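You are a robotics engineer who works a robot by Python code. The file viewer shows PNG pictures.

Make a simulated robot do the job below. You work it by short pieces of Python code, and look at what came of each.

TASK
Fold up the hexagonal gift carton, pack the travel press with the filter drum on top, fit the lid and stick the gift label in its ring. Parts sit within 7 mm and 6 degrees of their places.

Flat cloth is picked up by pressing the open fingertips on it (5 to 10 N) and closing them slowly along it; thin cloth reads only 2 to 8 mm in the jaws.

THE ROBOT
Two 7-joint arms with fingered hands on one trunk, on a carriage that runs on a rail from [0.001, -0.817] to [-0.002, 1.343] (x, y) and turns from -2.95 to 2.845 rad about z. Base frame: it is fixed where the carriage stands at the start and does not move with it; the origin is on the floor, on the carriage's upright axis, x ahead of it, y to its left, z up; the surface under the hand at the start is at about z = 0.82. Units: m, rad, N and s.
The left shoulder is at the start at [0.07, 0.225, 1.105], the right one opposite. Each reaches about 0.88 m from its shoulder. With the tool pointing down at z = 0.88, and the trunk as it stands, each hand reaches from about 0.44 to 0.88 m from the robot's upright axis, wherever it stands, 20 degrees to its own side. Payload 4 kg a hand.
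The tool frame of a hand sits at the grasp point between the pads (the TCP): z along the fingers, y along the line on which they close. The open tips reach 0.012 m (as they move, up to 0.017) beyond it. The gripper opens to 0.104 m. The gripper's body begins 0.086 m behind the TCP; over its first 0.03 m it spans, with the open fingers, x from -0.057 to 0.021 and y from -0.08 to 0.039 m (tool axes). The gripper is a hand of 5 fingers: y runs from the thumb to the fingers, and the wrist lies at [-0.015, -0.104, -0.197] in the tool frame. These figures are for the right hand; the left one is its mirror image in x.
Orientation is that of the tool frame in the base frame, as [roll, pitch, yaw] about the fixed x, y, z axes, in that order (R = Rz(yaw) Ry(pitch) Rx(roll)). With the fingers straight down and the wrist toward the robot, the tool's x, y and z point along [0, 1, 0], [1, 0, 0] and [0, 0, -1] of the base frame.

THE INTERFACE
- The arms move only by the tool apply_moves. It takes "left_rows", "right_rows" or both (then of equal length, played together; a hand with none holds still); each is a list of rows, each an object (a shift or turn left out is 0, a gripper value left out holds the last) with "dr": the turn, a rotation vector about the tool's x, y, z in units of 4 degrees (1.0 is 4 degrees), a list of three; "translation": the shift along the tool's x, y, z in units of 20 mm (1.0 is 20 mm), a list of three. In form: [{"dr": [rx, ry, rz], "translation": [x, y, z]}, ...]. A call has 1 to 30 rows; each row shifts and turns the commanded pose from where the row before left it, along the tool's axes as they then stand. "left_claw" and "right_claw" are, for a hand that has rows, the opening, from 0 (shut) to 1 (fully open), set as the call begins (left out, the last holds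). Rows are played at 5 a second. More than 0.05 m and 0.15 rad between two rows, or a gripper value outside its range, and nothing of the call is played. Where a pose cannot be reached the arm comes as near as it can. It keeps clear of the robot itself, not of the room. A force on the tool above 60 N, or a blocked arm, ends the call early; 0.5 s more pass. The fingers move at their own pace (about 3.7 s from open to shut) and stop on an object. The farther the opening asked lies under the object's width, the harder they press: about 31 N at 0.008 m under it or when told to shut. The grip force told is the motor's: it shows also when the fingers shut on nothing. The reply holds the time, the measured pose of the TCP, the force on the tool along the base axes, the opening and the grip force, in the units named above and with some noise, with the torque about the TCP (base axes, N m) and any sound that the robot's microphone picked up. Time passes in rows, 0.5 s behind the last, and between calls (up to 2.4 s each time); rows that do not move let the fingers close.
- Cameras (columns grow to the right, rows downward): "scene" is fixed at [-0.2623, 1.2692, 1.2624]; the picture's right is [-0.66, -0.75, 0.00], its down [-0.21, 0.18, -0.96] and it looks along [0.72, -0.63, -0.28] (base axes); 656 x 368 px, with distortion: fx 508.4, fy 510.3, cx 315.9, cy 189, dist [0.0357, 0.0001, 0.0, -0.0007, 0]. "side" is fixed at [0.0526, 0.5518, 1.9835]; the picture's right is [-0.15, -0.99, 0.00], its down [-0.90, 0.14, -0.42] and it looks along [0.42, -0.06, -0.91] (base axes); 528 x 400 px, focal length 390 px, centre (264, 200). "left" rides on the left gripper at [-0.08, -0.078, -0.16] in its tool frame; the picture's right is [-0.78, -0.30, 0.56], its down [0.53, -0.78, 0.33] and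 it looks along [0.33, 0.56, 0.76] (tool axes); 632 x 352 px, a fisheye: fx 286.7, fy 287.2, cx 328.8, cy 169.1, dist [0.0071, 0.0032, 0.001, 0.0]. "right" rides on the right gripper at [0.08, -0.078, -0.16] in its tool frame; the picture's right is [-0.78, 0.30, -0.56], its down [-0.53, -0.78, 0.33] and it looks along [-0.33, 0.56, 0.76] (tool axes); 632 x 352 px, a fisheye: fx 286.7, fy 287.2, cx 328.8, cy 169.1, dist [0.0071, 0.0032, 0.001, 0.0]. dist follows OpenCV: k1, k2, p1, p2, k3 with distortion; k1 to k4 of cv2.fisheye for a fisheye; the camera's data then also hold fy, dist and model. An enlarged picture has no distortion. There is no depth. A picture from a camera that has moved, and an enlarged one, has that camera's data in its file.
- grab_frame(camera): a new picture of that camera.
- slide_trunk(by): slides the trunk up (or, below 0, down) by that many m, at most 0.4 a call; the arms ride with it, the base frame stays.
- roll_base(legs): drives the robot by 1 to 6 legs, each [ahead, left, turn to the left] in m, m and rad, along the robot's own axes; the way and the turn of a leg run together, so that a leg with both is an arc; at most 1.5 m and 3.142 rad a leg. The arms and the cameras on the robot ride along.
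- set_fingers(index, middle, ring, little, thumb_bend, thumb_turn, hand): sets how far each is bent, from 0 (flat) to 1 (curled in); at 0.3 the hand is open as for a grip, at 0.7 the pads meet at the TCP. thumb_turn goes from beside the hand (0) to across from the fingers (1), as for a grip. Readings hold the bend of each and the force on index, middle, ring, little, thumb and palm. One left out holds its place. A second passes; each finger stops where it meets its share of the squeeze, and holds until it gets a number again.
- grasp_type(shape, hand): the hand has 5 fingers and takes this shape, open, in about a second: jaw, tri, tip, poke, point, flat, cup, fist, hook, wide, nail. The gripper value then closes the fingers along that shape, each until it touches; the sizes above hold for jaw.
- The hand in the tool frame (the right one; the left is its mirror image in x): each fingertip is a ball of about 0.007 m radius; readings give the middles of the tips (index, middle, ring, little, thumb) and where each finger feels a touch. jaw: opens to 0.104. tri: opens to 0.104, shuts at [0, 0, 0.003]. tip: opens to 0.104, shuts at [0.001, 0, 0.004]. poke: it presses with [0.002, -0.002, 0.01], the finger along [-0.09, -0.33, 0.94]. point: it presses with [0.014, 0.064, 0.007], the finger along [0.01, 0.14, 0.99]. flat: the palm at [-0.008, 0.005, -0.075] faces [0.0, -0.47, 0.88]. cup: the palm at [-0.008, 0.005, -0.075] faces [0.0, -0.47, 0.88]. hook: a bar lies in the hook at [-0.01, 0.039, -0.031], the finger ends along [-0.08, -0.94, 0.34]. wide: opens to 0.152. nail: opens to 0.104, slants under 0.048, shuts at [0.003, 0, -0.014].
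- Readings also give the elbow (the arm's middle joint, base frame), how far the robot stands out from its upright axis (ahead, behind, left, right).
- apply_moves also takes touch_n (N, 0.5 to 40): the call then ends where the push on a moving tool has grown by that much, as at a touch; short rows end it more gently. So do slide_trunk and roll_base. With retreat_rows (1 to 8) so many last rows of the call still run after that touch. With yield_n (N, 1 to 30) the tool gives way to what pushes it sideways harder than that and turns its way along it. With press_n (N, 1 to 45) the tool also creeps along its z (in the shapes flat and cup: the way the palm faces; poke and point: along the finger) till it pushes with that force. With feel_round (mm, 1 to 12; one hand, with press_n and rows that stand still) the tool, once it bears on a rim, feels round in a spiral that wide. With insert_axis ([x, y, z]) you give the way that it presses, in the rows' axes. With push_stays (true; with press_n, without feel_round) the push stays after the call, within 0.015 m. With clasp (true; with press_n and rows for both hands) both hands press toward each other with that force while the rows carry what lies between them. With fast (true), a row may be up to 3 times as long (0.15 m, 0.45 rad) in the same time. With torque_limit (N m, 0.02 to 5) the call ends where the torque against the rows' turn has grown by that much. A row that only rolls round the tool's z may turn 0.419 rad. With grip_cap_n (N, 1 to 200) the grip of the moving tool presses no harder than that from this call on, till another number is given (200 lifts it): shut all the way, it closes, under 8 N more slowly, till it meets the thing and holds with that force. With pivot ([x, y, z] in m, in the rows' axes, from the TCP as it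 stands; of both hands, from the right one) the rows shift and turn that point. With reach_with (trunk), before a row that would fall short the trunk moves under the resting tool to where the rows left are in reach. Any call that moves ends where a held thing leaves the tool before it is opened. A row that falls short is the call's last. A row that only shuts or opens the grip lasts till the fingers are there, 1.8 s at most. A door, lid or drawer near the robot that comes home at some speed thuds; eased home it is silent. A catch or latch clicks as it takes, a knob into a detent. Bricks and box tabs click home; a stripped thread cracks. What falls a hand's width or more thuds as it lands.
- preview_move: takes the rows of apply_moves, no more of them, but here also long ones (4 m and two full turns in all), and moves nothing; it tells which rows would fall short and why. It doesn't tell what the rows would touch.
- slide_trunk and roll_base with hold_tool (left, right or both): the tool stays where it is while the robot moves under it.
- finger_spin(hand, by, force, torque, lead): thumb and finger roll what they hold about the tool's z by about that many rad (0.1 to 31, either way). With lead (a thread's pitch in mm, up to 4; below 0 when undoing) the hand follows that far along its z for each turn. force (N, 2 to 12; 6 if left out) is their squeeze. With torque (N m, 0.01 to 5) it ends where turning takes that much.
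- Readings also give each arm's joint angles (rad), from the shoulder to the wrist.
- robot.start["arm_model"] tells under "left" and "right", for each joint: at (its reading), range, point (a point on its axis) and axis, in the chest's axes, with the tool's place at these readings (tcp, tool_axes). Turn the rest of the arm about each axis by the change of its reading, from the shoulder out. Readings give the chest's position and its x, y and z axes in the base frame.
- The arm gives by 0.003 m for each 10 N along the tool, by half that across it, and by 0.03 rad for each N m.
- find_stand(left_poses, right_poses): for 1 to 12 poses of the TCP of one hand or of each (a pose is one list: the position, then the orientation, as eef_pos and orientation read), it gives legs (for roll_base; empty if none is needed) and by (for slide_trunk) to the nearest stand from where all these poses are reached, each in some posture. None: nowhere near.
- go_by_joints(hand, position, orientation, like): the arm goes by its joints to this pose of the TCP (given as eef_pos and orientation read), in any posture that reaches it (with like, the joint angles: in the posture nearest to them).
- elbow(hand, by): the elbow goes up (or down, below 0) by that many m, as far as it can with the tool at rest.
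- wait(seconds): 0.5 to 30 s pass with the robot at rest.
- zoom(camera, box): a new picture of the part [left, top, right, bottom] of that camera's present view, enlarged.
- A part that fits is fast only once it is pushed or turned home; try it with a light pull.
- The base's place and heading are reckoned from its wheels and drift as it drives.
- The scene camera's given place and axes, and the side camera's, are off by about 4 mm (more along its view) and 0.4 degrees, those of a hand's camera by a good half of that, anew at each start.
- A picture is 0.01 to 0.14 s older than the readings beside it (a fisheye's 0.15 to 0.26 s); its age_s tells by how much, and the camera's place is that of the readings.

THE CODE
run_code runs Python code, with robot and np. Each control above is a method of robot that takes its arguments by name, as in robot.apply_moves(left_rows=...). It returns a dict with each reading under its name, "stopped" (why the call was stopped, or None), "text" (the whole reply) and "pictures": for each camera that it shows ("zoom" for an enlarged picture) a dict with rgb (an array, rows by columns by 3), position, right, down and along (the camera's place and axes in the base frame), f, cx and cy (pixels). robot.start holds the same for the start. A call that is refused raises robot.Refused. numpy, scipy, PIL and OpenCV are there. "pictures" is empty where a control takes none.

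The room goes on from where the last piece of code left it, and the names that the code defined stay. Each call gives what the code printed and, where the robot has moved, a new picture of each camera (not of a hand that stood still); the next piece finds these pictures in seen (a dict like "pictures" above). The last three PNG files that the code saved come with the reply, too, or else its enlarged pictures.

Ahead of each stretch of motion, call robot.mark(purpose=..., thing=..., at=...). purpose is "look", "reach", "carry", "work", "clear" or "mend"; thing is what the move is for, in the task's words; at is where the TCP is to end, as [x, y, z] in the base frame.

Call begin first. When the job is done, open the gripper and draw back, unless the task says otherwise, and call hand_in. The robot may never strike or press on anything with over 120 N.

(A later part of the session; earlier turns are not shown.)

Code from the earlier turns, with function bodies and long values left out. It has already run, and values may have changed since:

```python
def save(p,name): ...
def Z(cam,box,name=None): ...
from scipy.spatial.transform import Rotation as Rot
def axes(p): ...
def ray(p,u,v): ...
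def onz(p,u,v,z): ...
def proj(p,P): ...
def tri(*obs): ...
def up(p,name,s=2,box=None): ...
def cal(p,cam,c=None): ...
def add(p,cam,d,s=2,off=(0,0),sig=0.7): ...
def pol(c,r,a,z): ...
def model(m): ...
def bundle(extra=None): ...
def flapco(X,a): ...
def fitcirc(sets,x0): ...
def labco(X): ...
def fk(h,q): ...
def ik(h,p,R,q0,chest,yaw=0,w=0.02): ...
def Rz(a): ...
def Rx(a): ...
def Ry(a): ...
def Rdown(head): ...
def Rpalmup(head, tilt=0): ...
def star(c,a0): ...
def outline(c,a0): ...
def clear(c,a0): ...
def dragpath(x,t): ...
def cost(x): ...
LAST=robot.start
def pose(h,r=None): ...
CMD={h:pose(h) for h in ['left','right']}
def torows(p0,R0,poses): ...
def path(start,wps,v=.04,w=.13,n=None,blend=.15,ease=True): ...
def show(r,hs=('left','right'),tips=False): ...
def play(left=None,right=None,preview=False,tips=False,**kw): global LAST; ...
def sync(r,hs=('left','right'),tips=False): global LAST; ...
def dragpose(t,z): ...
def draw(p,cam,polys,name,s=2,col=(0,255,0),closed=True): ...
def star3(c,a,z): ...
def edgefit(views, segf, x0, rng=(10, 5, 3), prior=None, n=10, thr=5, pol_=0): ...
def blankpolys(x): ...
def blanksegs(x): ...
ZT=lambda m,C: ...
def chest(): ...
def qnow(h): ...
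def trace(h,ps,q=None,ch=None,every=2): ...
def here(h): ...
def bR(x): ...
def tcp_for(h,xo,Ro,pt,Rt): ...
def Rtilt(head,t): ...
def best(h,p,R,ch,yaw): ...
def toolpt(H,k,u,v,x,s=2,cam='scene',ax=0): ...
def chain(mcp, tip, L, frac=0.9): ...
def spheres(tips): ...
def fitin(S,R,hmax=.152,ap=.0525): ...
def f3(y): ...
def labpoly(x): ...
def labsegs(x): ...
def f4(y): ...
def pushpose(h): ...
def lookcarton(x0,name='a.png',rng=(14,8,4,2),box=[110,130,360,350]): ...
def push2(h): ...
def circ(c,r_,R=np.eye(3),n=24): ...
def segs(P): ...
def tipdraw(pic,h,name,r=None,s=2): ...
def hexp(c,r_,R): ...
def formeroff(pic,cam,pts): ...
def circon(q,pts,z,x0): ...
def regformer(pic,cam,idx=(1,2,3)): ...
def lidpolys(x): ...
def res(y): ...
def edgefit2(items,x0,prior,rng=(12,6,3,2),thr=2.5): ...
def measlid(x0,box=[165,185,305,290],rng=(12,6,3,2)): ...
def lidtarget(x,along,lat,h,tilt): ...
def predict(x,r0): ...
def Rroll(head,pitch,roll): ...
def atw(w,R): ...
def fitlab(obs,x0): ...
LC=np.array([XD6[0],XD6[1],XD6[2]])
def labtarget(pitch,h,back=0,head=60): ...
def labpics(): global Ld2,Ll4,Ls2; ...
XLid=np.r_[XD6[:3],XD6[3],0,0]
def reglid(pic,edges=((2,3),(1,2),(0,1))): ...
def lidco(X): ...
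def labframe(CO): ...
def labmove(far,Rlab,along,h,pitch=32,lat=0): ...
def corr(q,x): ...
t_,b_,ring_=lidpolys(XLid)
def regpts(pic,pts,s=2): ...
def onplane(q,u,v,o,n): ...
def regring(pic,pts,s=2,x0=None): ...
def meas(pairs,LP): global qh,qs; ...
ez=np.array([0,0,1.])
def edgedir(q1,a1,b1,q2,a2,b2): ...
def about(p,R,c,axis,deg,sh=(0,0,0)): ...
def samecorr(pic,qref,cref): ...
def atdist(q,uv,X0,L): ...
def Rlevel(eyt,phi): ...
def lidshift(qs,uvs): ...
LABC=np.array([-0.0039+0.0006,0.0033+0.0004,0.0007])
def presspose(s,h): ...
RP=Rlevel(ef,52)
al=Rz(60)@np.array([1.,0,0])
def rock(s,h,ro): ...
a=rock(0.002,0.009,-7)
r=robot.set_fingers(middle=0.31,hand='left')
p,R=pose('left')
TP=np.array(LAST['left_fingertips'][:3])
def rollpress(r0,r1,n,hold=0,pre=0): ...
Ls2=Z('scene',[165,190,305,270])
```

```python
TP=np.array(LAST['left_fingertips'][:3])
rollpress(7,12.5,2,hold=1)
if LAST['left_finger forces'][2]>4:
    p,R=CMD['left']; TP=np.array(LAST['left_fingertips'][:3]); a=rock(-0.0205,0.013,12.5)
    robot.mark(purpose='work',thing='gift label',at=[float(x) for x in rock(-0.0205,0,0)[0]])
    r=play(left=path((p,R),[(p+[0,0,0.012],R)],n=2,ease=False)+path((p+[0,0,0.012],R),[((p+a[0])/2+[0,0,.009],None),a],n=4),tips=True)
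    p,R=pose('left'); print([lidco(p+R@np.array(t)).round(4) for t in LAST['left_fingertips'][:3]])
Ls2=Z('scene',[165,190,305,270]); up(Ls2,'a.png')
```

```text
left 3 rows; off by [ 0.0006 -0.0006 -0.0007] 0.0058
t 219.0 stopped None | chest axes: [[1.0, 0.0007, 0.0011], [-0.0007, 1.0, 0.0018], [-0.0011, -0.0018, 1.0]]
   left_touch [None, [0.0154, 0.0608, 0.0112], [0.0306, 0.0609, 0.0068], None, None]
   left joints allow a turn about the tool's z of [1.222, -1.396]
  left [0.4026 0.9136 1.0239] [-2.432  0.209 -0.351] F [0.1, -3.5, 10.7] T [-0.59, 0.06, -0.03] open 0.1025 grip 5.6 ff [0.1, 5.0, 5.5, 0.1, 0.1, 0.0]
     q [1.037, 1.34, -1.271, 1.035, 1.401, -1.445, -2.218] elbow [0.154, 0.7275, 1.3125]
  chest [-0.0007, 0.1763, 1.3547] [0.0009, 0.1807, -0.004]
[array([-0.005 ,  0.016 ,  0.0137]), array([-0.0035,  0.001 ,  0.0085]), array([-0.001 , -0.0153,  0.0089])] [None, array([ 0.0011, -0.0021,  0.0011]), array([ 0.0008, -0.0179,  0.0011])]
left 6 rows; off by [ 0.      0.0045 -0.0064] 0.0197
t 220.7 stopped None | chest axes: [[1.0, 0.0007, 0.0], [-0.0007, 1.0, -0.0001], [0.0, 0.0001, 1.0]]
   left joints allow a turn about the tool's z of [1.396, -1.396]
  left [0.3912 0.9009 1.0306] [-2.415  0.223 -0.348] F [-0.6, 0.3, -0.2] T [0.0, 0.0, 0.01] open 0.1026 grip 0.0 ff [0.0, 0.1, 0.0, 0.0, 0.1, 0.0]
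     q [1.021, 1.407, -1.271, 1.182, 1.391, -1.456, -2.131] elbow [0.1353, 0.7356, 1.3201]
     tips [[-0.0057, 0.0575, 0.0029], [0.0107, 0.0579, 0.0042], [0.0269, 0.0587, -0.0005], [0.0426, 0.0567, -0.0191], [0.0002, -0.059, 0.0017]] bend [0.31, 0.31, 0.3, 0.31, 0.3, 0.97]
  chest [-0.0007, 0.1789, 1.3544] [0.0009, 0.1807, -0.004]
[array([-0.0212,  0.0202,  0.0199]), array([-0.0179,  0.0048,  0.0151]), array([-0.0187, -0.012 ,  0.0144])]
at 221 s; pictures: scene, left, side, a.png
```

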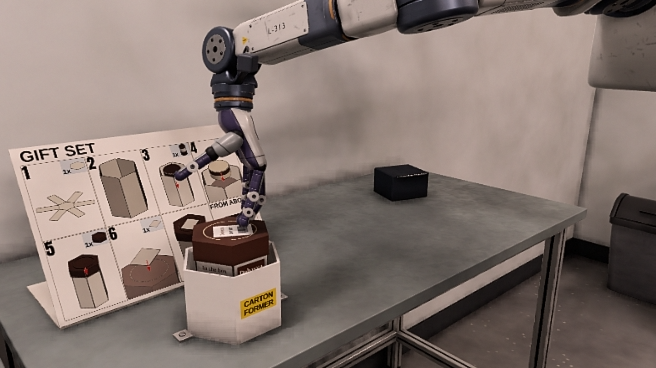

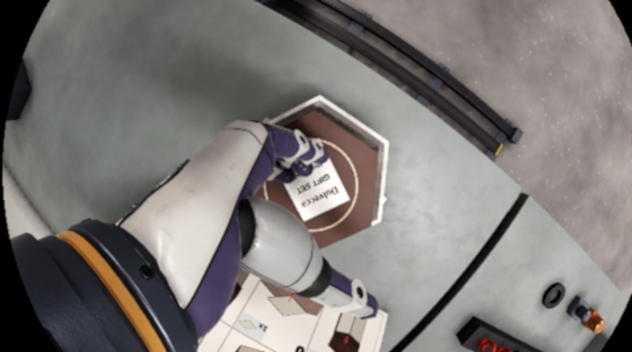

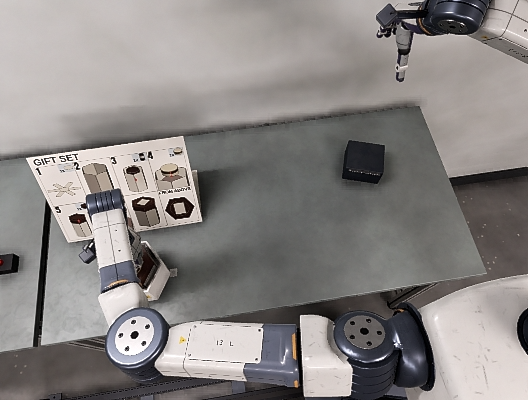

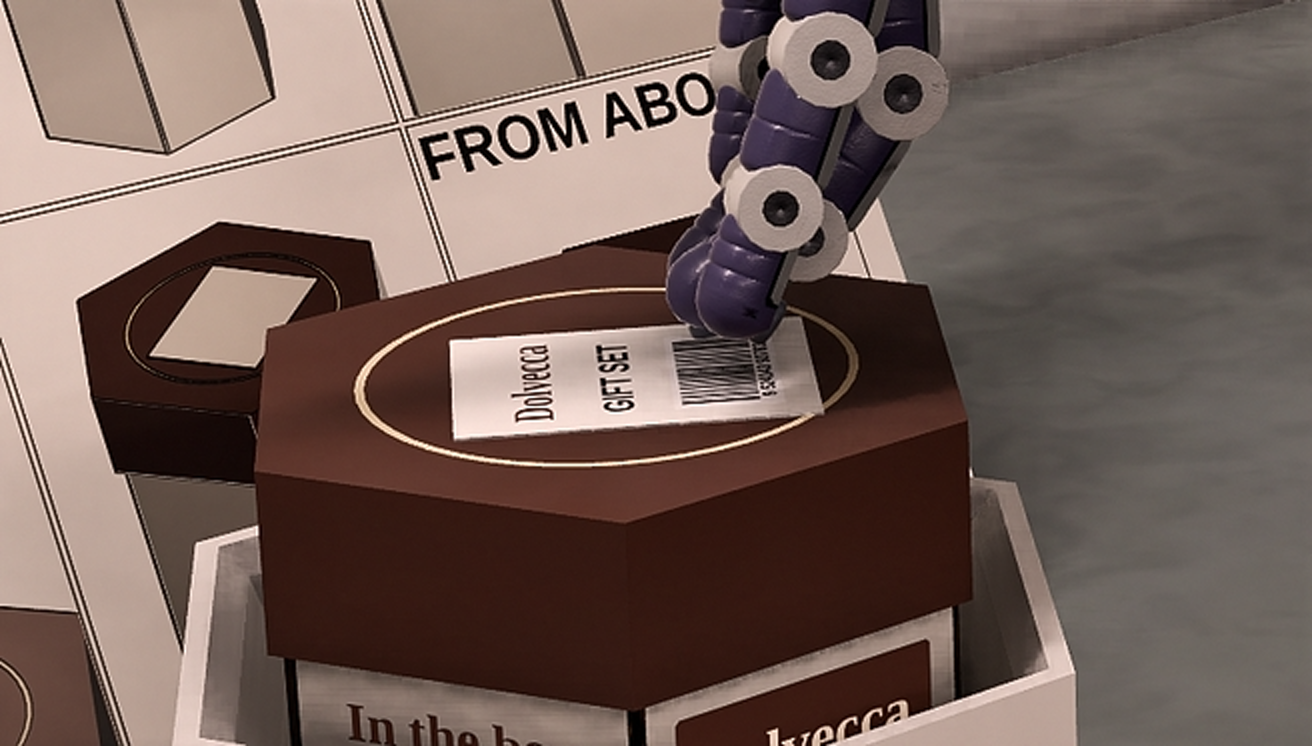

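```python
TP=np.array(LAST['left_fingertips'][:3]); p,R=here('left')
a=rock(-0.0205,0.002,14.5); b=rock(-0.0205,-0.004,14.5)
r=play(left=path((p,R),[a],n=2,ease=False)+path(a,[b],n=4,ease=False),touch_n=3)
rollpress(14.5,14.5,1,pre=4)
rollpress(14.5,-8,9,hold=2)
Ls2=Z('scene',[165,190,305,270]); up(Ls2,'a.png')
```

```text
left 6 rows; off by [ 0.0008 -0.0011  0.0051] 0.0079
t 222.4 stopped stopped in row 6 (left hand): the force on the tool changed by as much as was asked; the commanded pose now lies on the row's line, as far along as the tool got | stopped in row 6 (left hand): the force on the tool changed by as much as was asked; the commanded pose now lies on the row's line, as far along as the tool got
   left_touch [None, None, [0.0315, 0.0626, 0.0069], None, None]
   left joints allow a turn about the tool's z of [1.396, -1.396]
   stopped in row 6 (left hand) the force on the tool changed by as much as was asked; the commanded pose now lies on the row's line, as far along as the tool got
  left [0.393  0.8947 1.0259] [-2.433  0.247 -0.343] F [-0.5, 0.6, 0.2] T [-0.02, 0.01, -0.03] open 0.1026 grip 0.1 ff [0.0, 0.0, 0.4, 0.1, 0.0, 0.0]
     q [1.019, 1.379, -1.271, 1.161, 1.386, -1.484, -2.122] elbow [0.1427, 0.7303, 1.316]
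  chest [-0.0007, 0.1786, 1.3544] [0.0009, 0.1808, -0.004]
left 5 rows; off by [-0.0017 -0.0015 -0.0031] 0.0106
t 223.7 stopped None | chest axes: [[1.0, 0.0007, 0.0009], [-0.0007, 1.0, 0.0015], [-0.0009, -0.0015, 1.0]]
   left_mean force [-0.42, -0.86, 6.05]
   left_touch [None, None, [0.0299, 0.0599, 0.0067], None, None]
   right_mean force [0.1, 0.1, -0.38]
   left joints allow a turn about the tool's z of [1.396, -1.396]
  left [0.3913 0.8932 1.0228] [-2.441  0.24  -0.343] F [0.2, -1.5, 9.6] T [-0.45, 0.02, -0.01] open 0.1026 grip 3.7 ff [0.0, 0.1, 8.4, 0.0, 0.0, 0.0]
     q [1.014, 1.374, -1.271, 1.148, 1.398, -1.477, -2.133] elbow [0.1436, 0.7354, 1.3158]
  chest [-0.0014, 0.1763, 1.3552] [0.0009, 0.1807, -0.004]
[array([-0.0289,  0.0163,  0.0135]), array([-0.0256,  0.001 ,  0.0083]), array([-0.0235, -0.0152,  0.0079])] [None, None, array([-0.0223, -0.0166,  0.0007])]
left 11 rows; off by [ 0.0004 -0.0008  0.0002] 0.0062
t 226.4 stopped None | chest axes: [[1.0, 0.0008, 0.0008], [-0.0008, 1.0, 0.0014], [-0.0008, -0.0014, 1.0]]
   left_mean force [-0.63, -1.46, 9.77]
   left_touch [[-0.0092, 0.0634, 0.008], None, None, None, None]
   right_mean force [0.47, -0.1, 0.22]
   left joints allow a turn about the tool's z of [1.396, -2.967]
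  left [0.3759 0.9015 1.0168] [-2.511 -0.141 -0.349] F [-1.7, -1.1, 9.2] T [-0.47, 0.21, 0.0] open 0.1013 grip 5.2 ff [9.6, 0.0, 0.0, 0.0, 0.0, 0.0]
     q [0.876, 1.59, -1.283, 1.22, 1.848, -1.108, -2.367] elbow [0.0834, 0.7446, 1.3494]
  chest [-0.0013, 0.1765, 1.3551] [0.0009, 0.1807, -0.004]
[array([-0.0286,  0.0189,  0.0078]), array([-0.0221,  0.0055,  0.0105]), array([-0.027 , -0.0131,  0.014 ])] [array([-0.0317,  0.0215, -0.0004]), None, None]
at 226 s; pictures: scene, left, side, a.png
```

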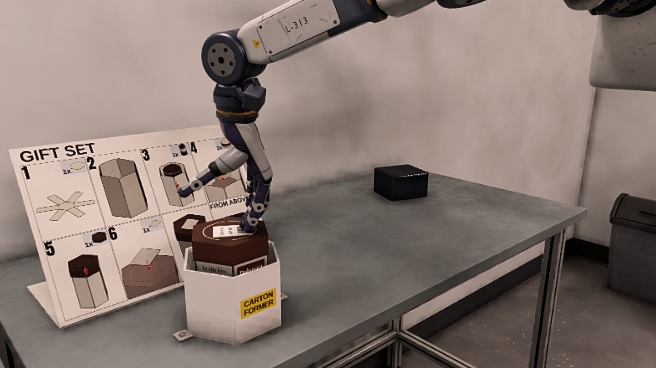

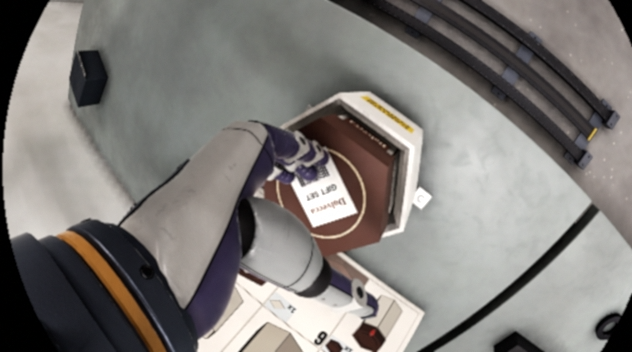

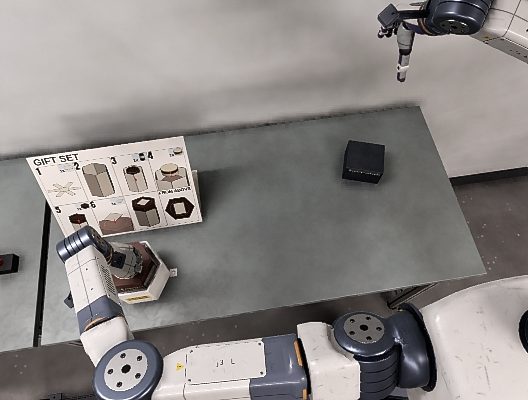

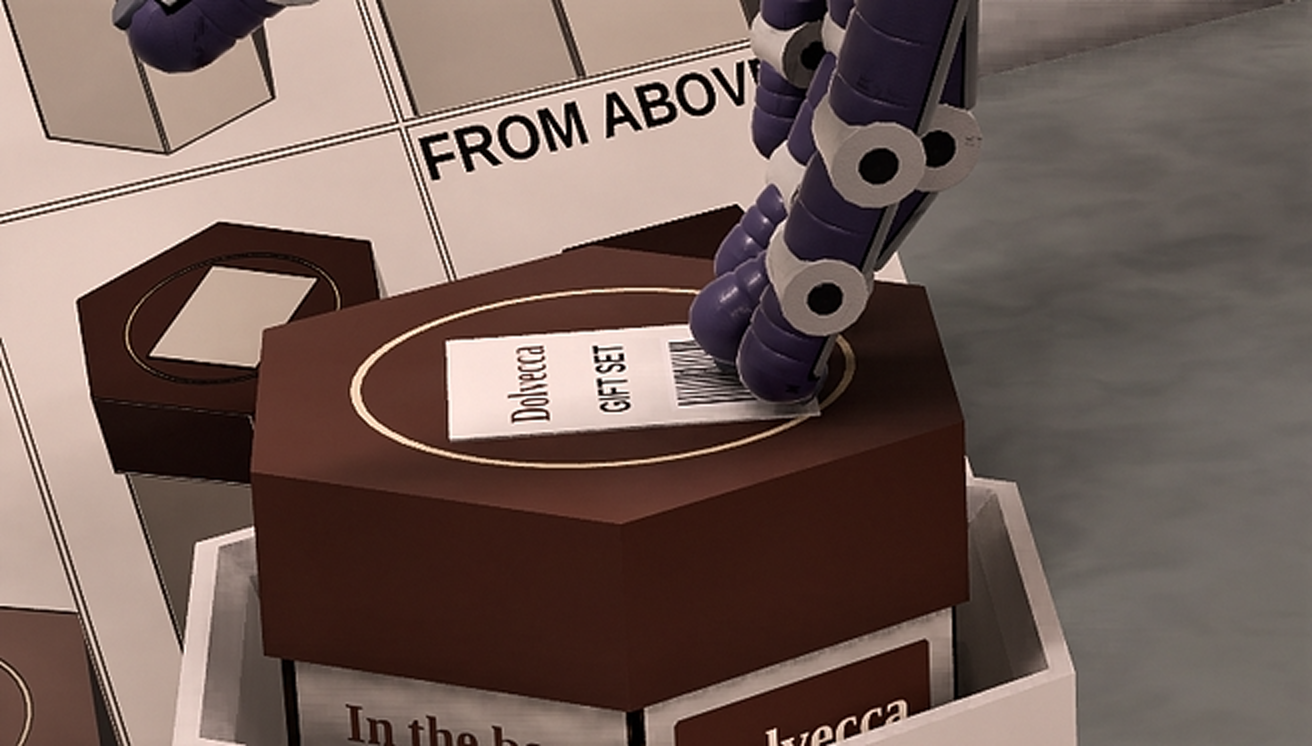

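```python
p,R=CMD['left']; p1=p+[0,0,0.016]; p3=np.array([0.42,0.70,1.14]); R3=Rpalmup(45,48)
ps=path((p,R),[(p1,R)],n=2,ease=False)+path((p1,R),[(p1+[0,-0.02,0.055],R),(p3,R3)],n=9)
trace('left',ps,every=3); pv=play(left=ps,preview=True)
if 'every row is in reach' in pv['text']:
    robot.mark(purpose='clear',thing='gift label',at=[float(x) for x in p3])
    r=play(left=ps,left_claw=1.0)
```

```text
0 tcp [0.376 0.902 1.025] q [ 0.89  1.6  -1.27  1.23  1.84 -1.13 -2.37] err 0.0 elb [0.08 0.74 1.35] wr [0.36 0.87 1.19] cam [0.27 0.91 1.19]
3 tcp [0.377 0.882 1.073] q [ 0.93  1.67 -1.2   1.35  1.79 -1.23 -2.28] err 0.0 elb [0.06 0.74 1.37] wr [0.36 0.85 1.24] cam [0.27 0.89 1.24]
6 tcp [0.395 0.802 1.111] q [ 0.97  1.7  -1.12  1.66  1.64 -1.33 -2.13] err 0.0 elb [0.05 0.74 1.38] wr [0.37 0.77 1.28] cam [0.29 0.82 1.28]
9 tcp [0.417 0.712 1.137] q [ 1.02  1.61 -1.04  1.91  1.51 -1.5  -2.02] err 0.0 elb [0.08 0.74 1.36] wr [0.39 0.67 1.3 ] cam [0.32 0.73 1.31]
10 tcp [0.42 0.7  1.14] q [ 1.03  1.58 -1.03  1.93  1.5  -1.53 -2.01] err 0.0 elb [0.08 0.74 1.36] wr [0.4  0.65 1.3 ] cam [0.33 0.72 1.31]
every row is in reach
left fingertips at the last pose, as now bent (base frame): [[0.389, 0.677, 1.093], [0.402, 0.669, 1.094], [0.409, 0.652, 1.094], [0.412, 0.632, 1.109], [0.453, 0.733, 1.172]]
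left 11 rows; off by [ 0.0005  0.0014 -0.0064] 0.0132
t 229.0 stopped None | chest axes: [[1.0, 0.0008, -0.0002], [-0.0008, 1.0, 0.0002], [0.0002, -0.0002, 1.0]]
   left joints allow a turn about the tool's z of [1.745, -1.396]
  left [0.4205 0.7014 1.1336] [-2.403  0.012 -0.786] F [-0.9, 1.2, 0.9] T [0.01, 0.01, 0.01] open 0.1028 grip 0.0 ff [0.1, 0.0, 0.0, 0.1, 0.1, 0.1]
     q [0.967, 1.58, -0.988, 1.943, 1.477, -1.524, -1.99] elbow [0.0865, 0.7425, 1.3584]
  chest [0.0001, 0.179, 1.3556] [0.0009, 0.1807, -0.004]
at 229 s; pictures: scene, left, side
```

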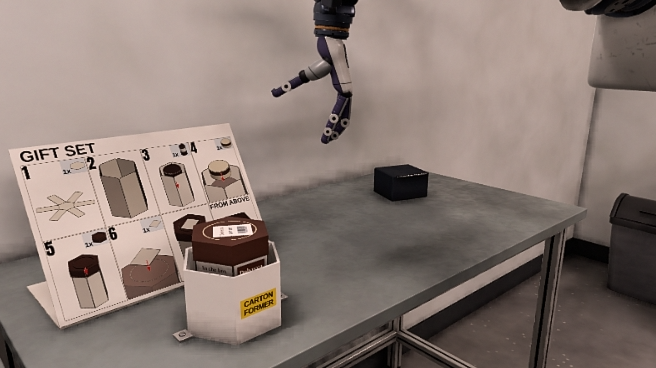

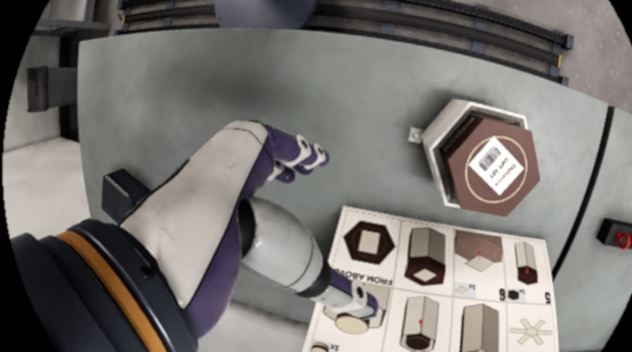

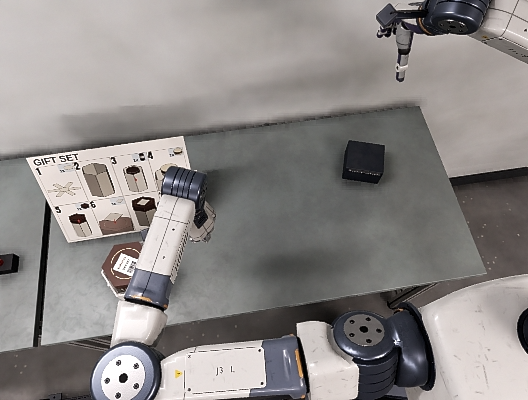

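```python
Ls2=Z('scene',[165,205,305,290]); Ld2=Z('side',[85,230,183,304]); A=Z('scene',[0,115,330,345]); up(Ls2,'a.png'); up(Ld2,'b.png'); up(A,'c.png')
print(XLid)
```

```text
[ 0.3917  0.8755  0.9725 -0.0334  0.      0.    ]
at 229 s; pictures: a.png, b.png, c.png
```

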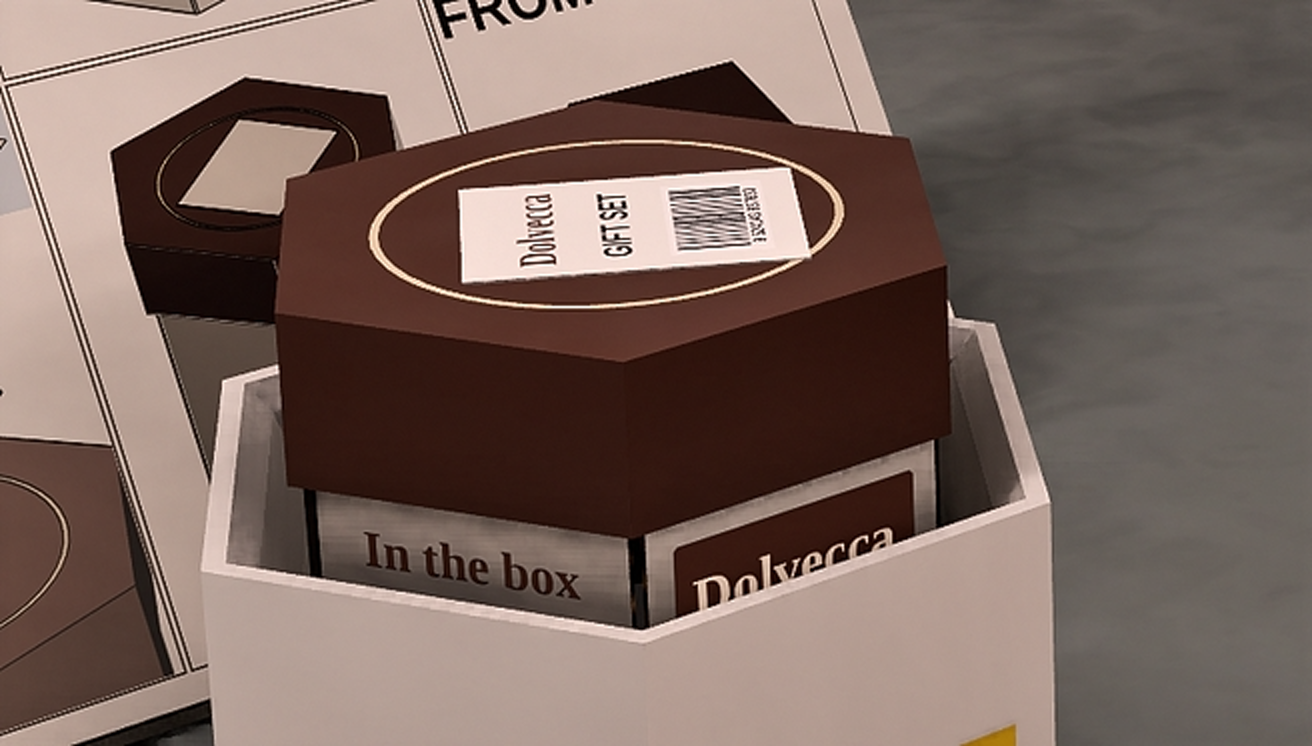

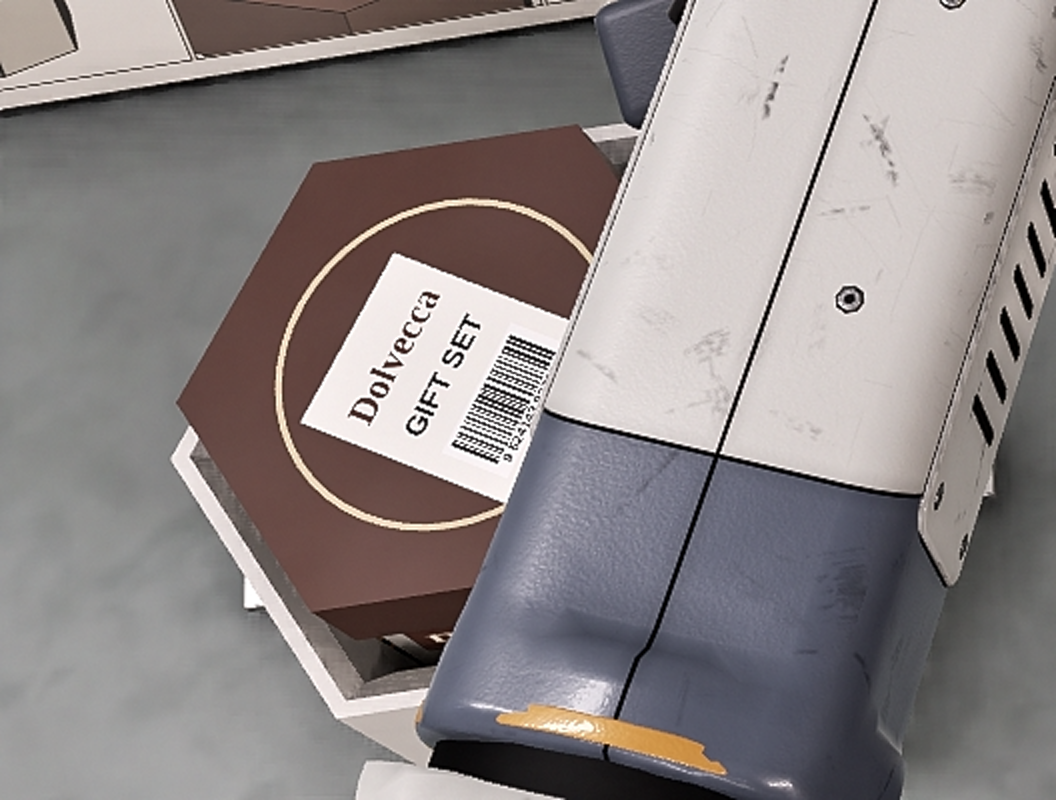

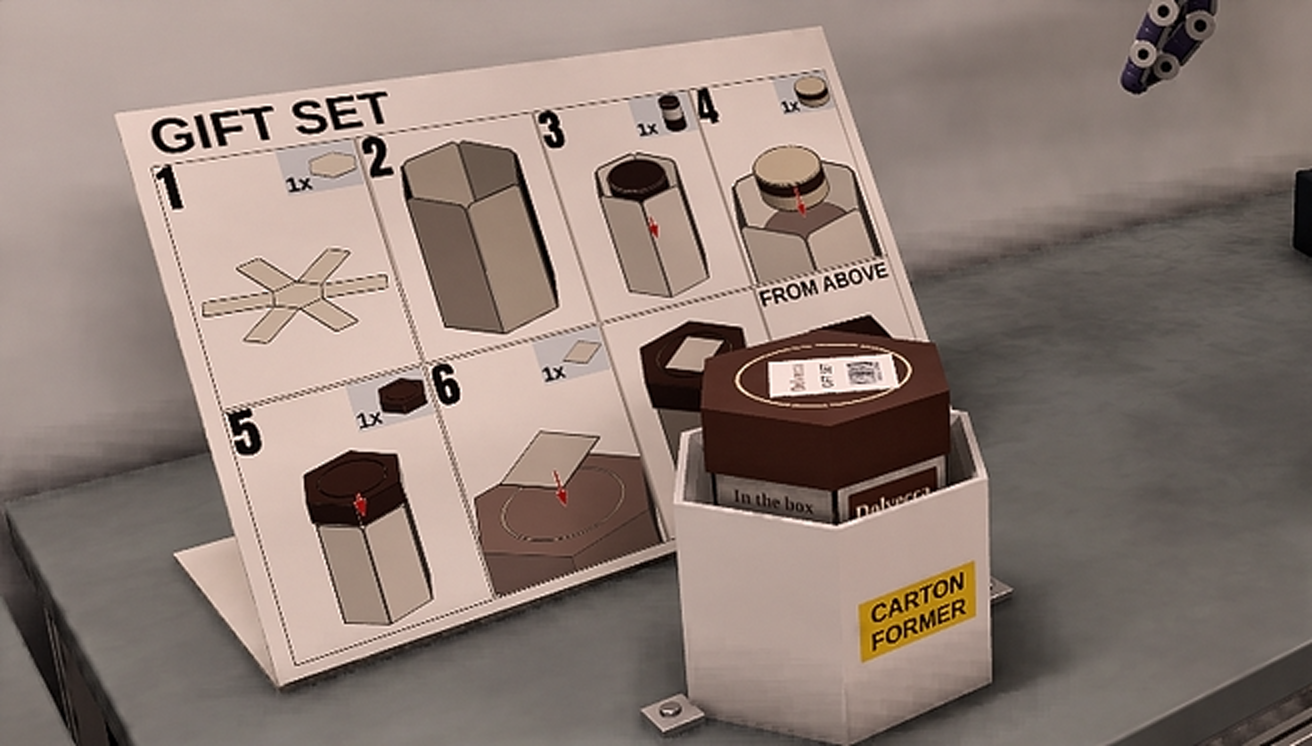

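```python
qs=cal(Ls2,'scene'); qd=cal(Ld2,'side')
LX={}
for i,a,b in ((0,(287,179),(314,163)),(1,(275,314),(176,403)),(2,(625,362),(312,611)),(5,(596,100),(580,125))):
    X,e=tri((qs,a[0]/2,a[1]/2),(qd,b[0]/2,b[1]/2)); LX[i]=X; print('lid corner',i,(lidco(X)-lidco(t_[i])).round(4),round(e[0],4))
sh=lidshift(qs,{0:(287,179),1:(275,314),2:(625,362),3:(947,266),4:(909,138)})
Q=np.array([lidco(onplane(qs,*uv,LC+[0,0,.0007],ez))-sh for uv in ((462,282),(458,190),(811,256),(789,167))]); d=Q[0]-Q[1]+Q[2]-Q[3]
print(Q.round(4),'centre',Q.mean(0).round(4),np.linalg.norm(Q.mean(0)[:2]).round(4),'yaw',np.degrees(np.arctan2(-d[0],d[1])).round(1))
B=Z('left',[410,90,560,240]); up(B,'a.png'); B2=Z('left',[335,205,405,275]); up(B2,'b.png')
```

```text
lid corner 0 [ 0.0006  0.0003 -0.0001] 0.0
lid corner 1 [ 0.0005  0.0006 -0.0002] 0.0
lid corner 2 [ 0.0001  0.0001 -0.0002] 0.0
lid corner 5 [ 0.0004  0.     -0.0003] 0.0003
lid shift [[0.0006, 0.0006, 0.0], [0.0004, 0.0011, 0.0], [0.0001, 0.0005, 0.0], [0.0005, 0.0007, 0.0], [0.0006, 0.0002, 0.0]]
[[ 0.026   0.0265  0.0007]
 [ 0.0265 -0.0194  0.0007]
 [-0.0341  0.0257  0.0007]
 [-0.0336 -0.0201  0.0007]] centre [-0.0038  0.0032  0.0007] 0.005 yaw 0.7
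at 229 s; pictures: a.png, b.png
```

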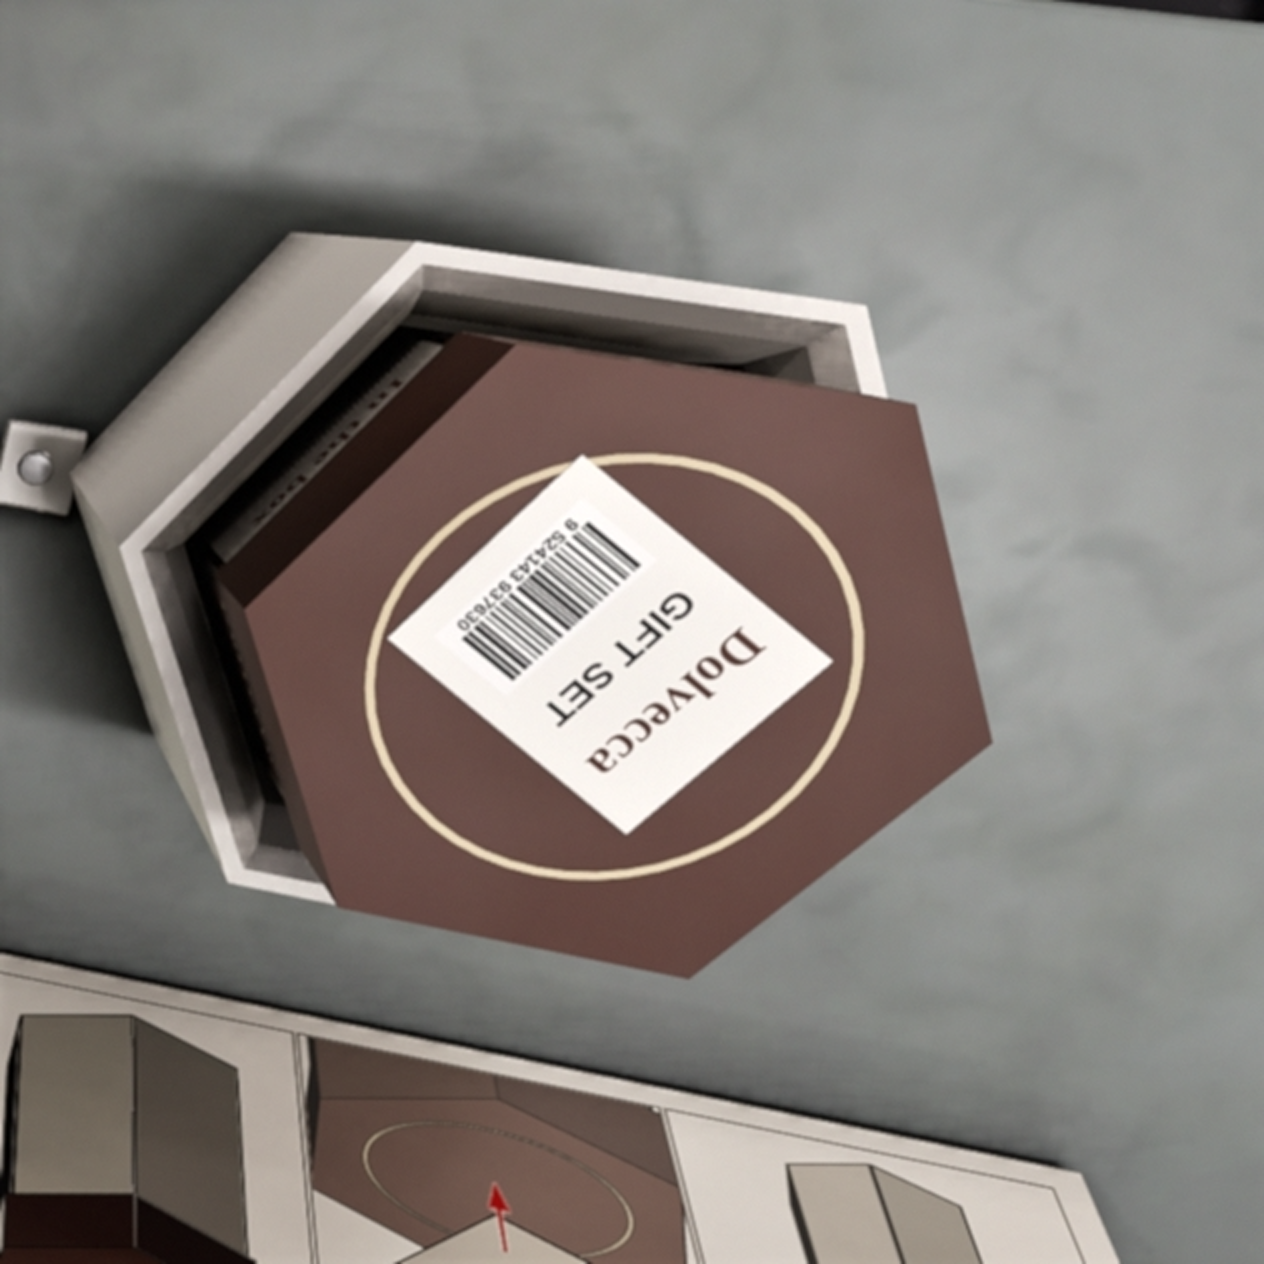

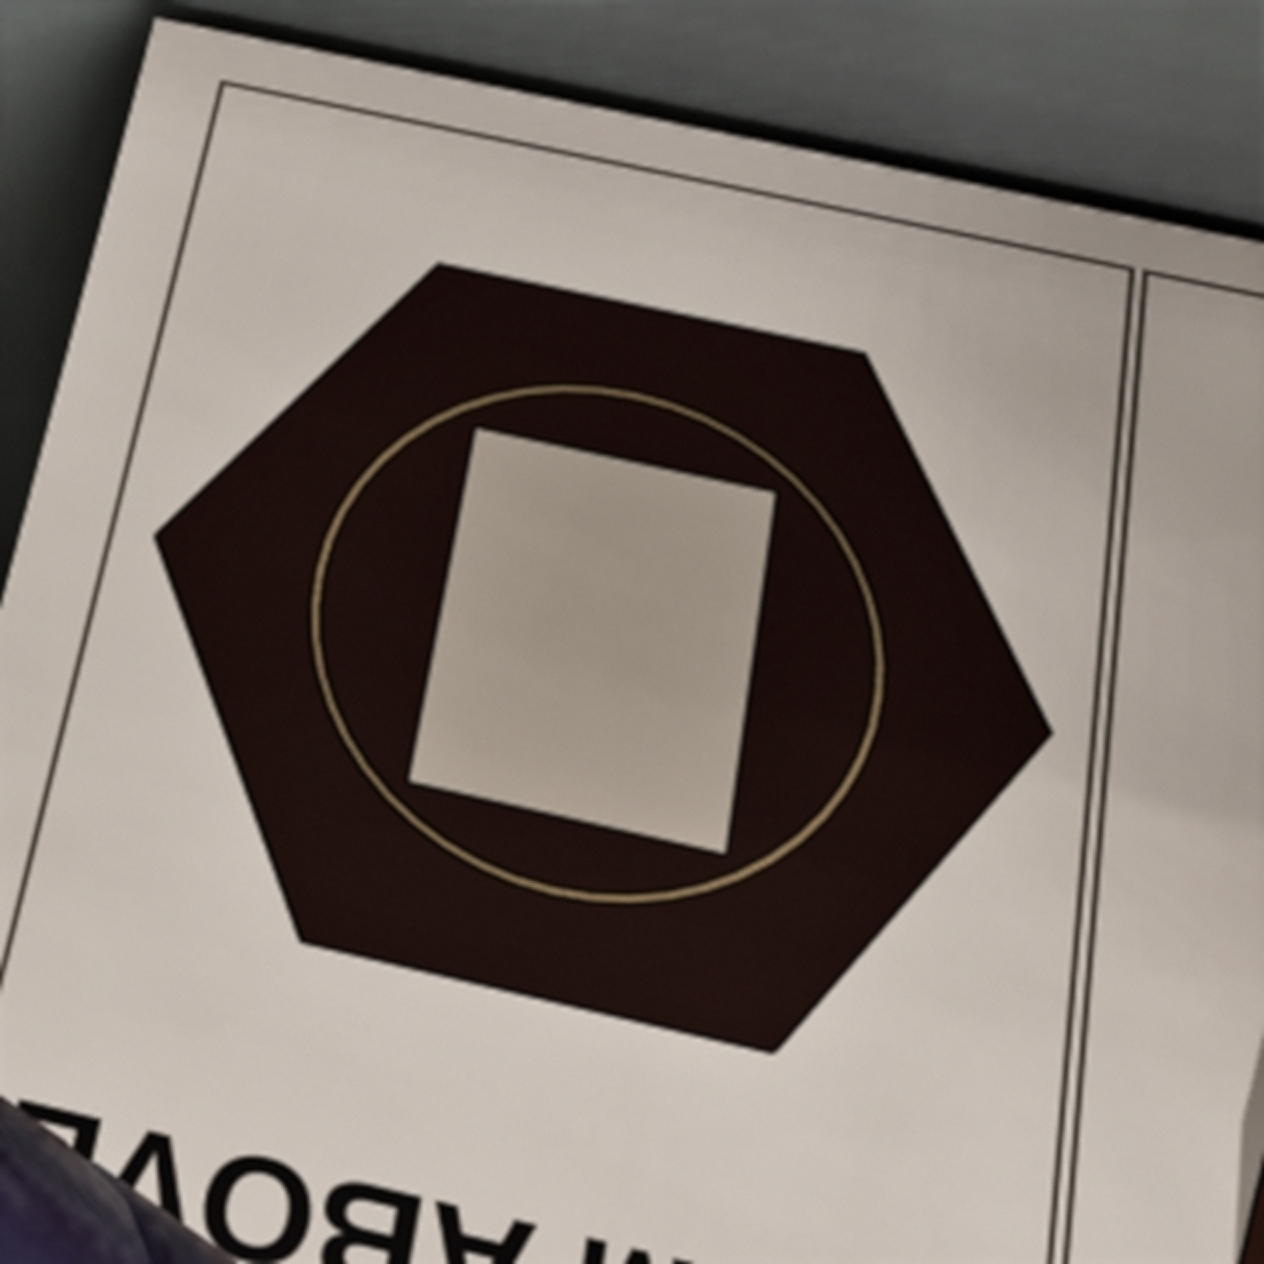

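Request:
hand_in()

```text
Handed in.
```

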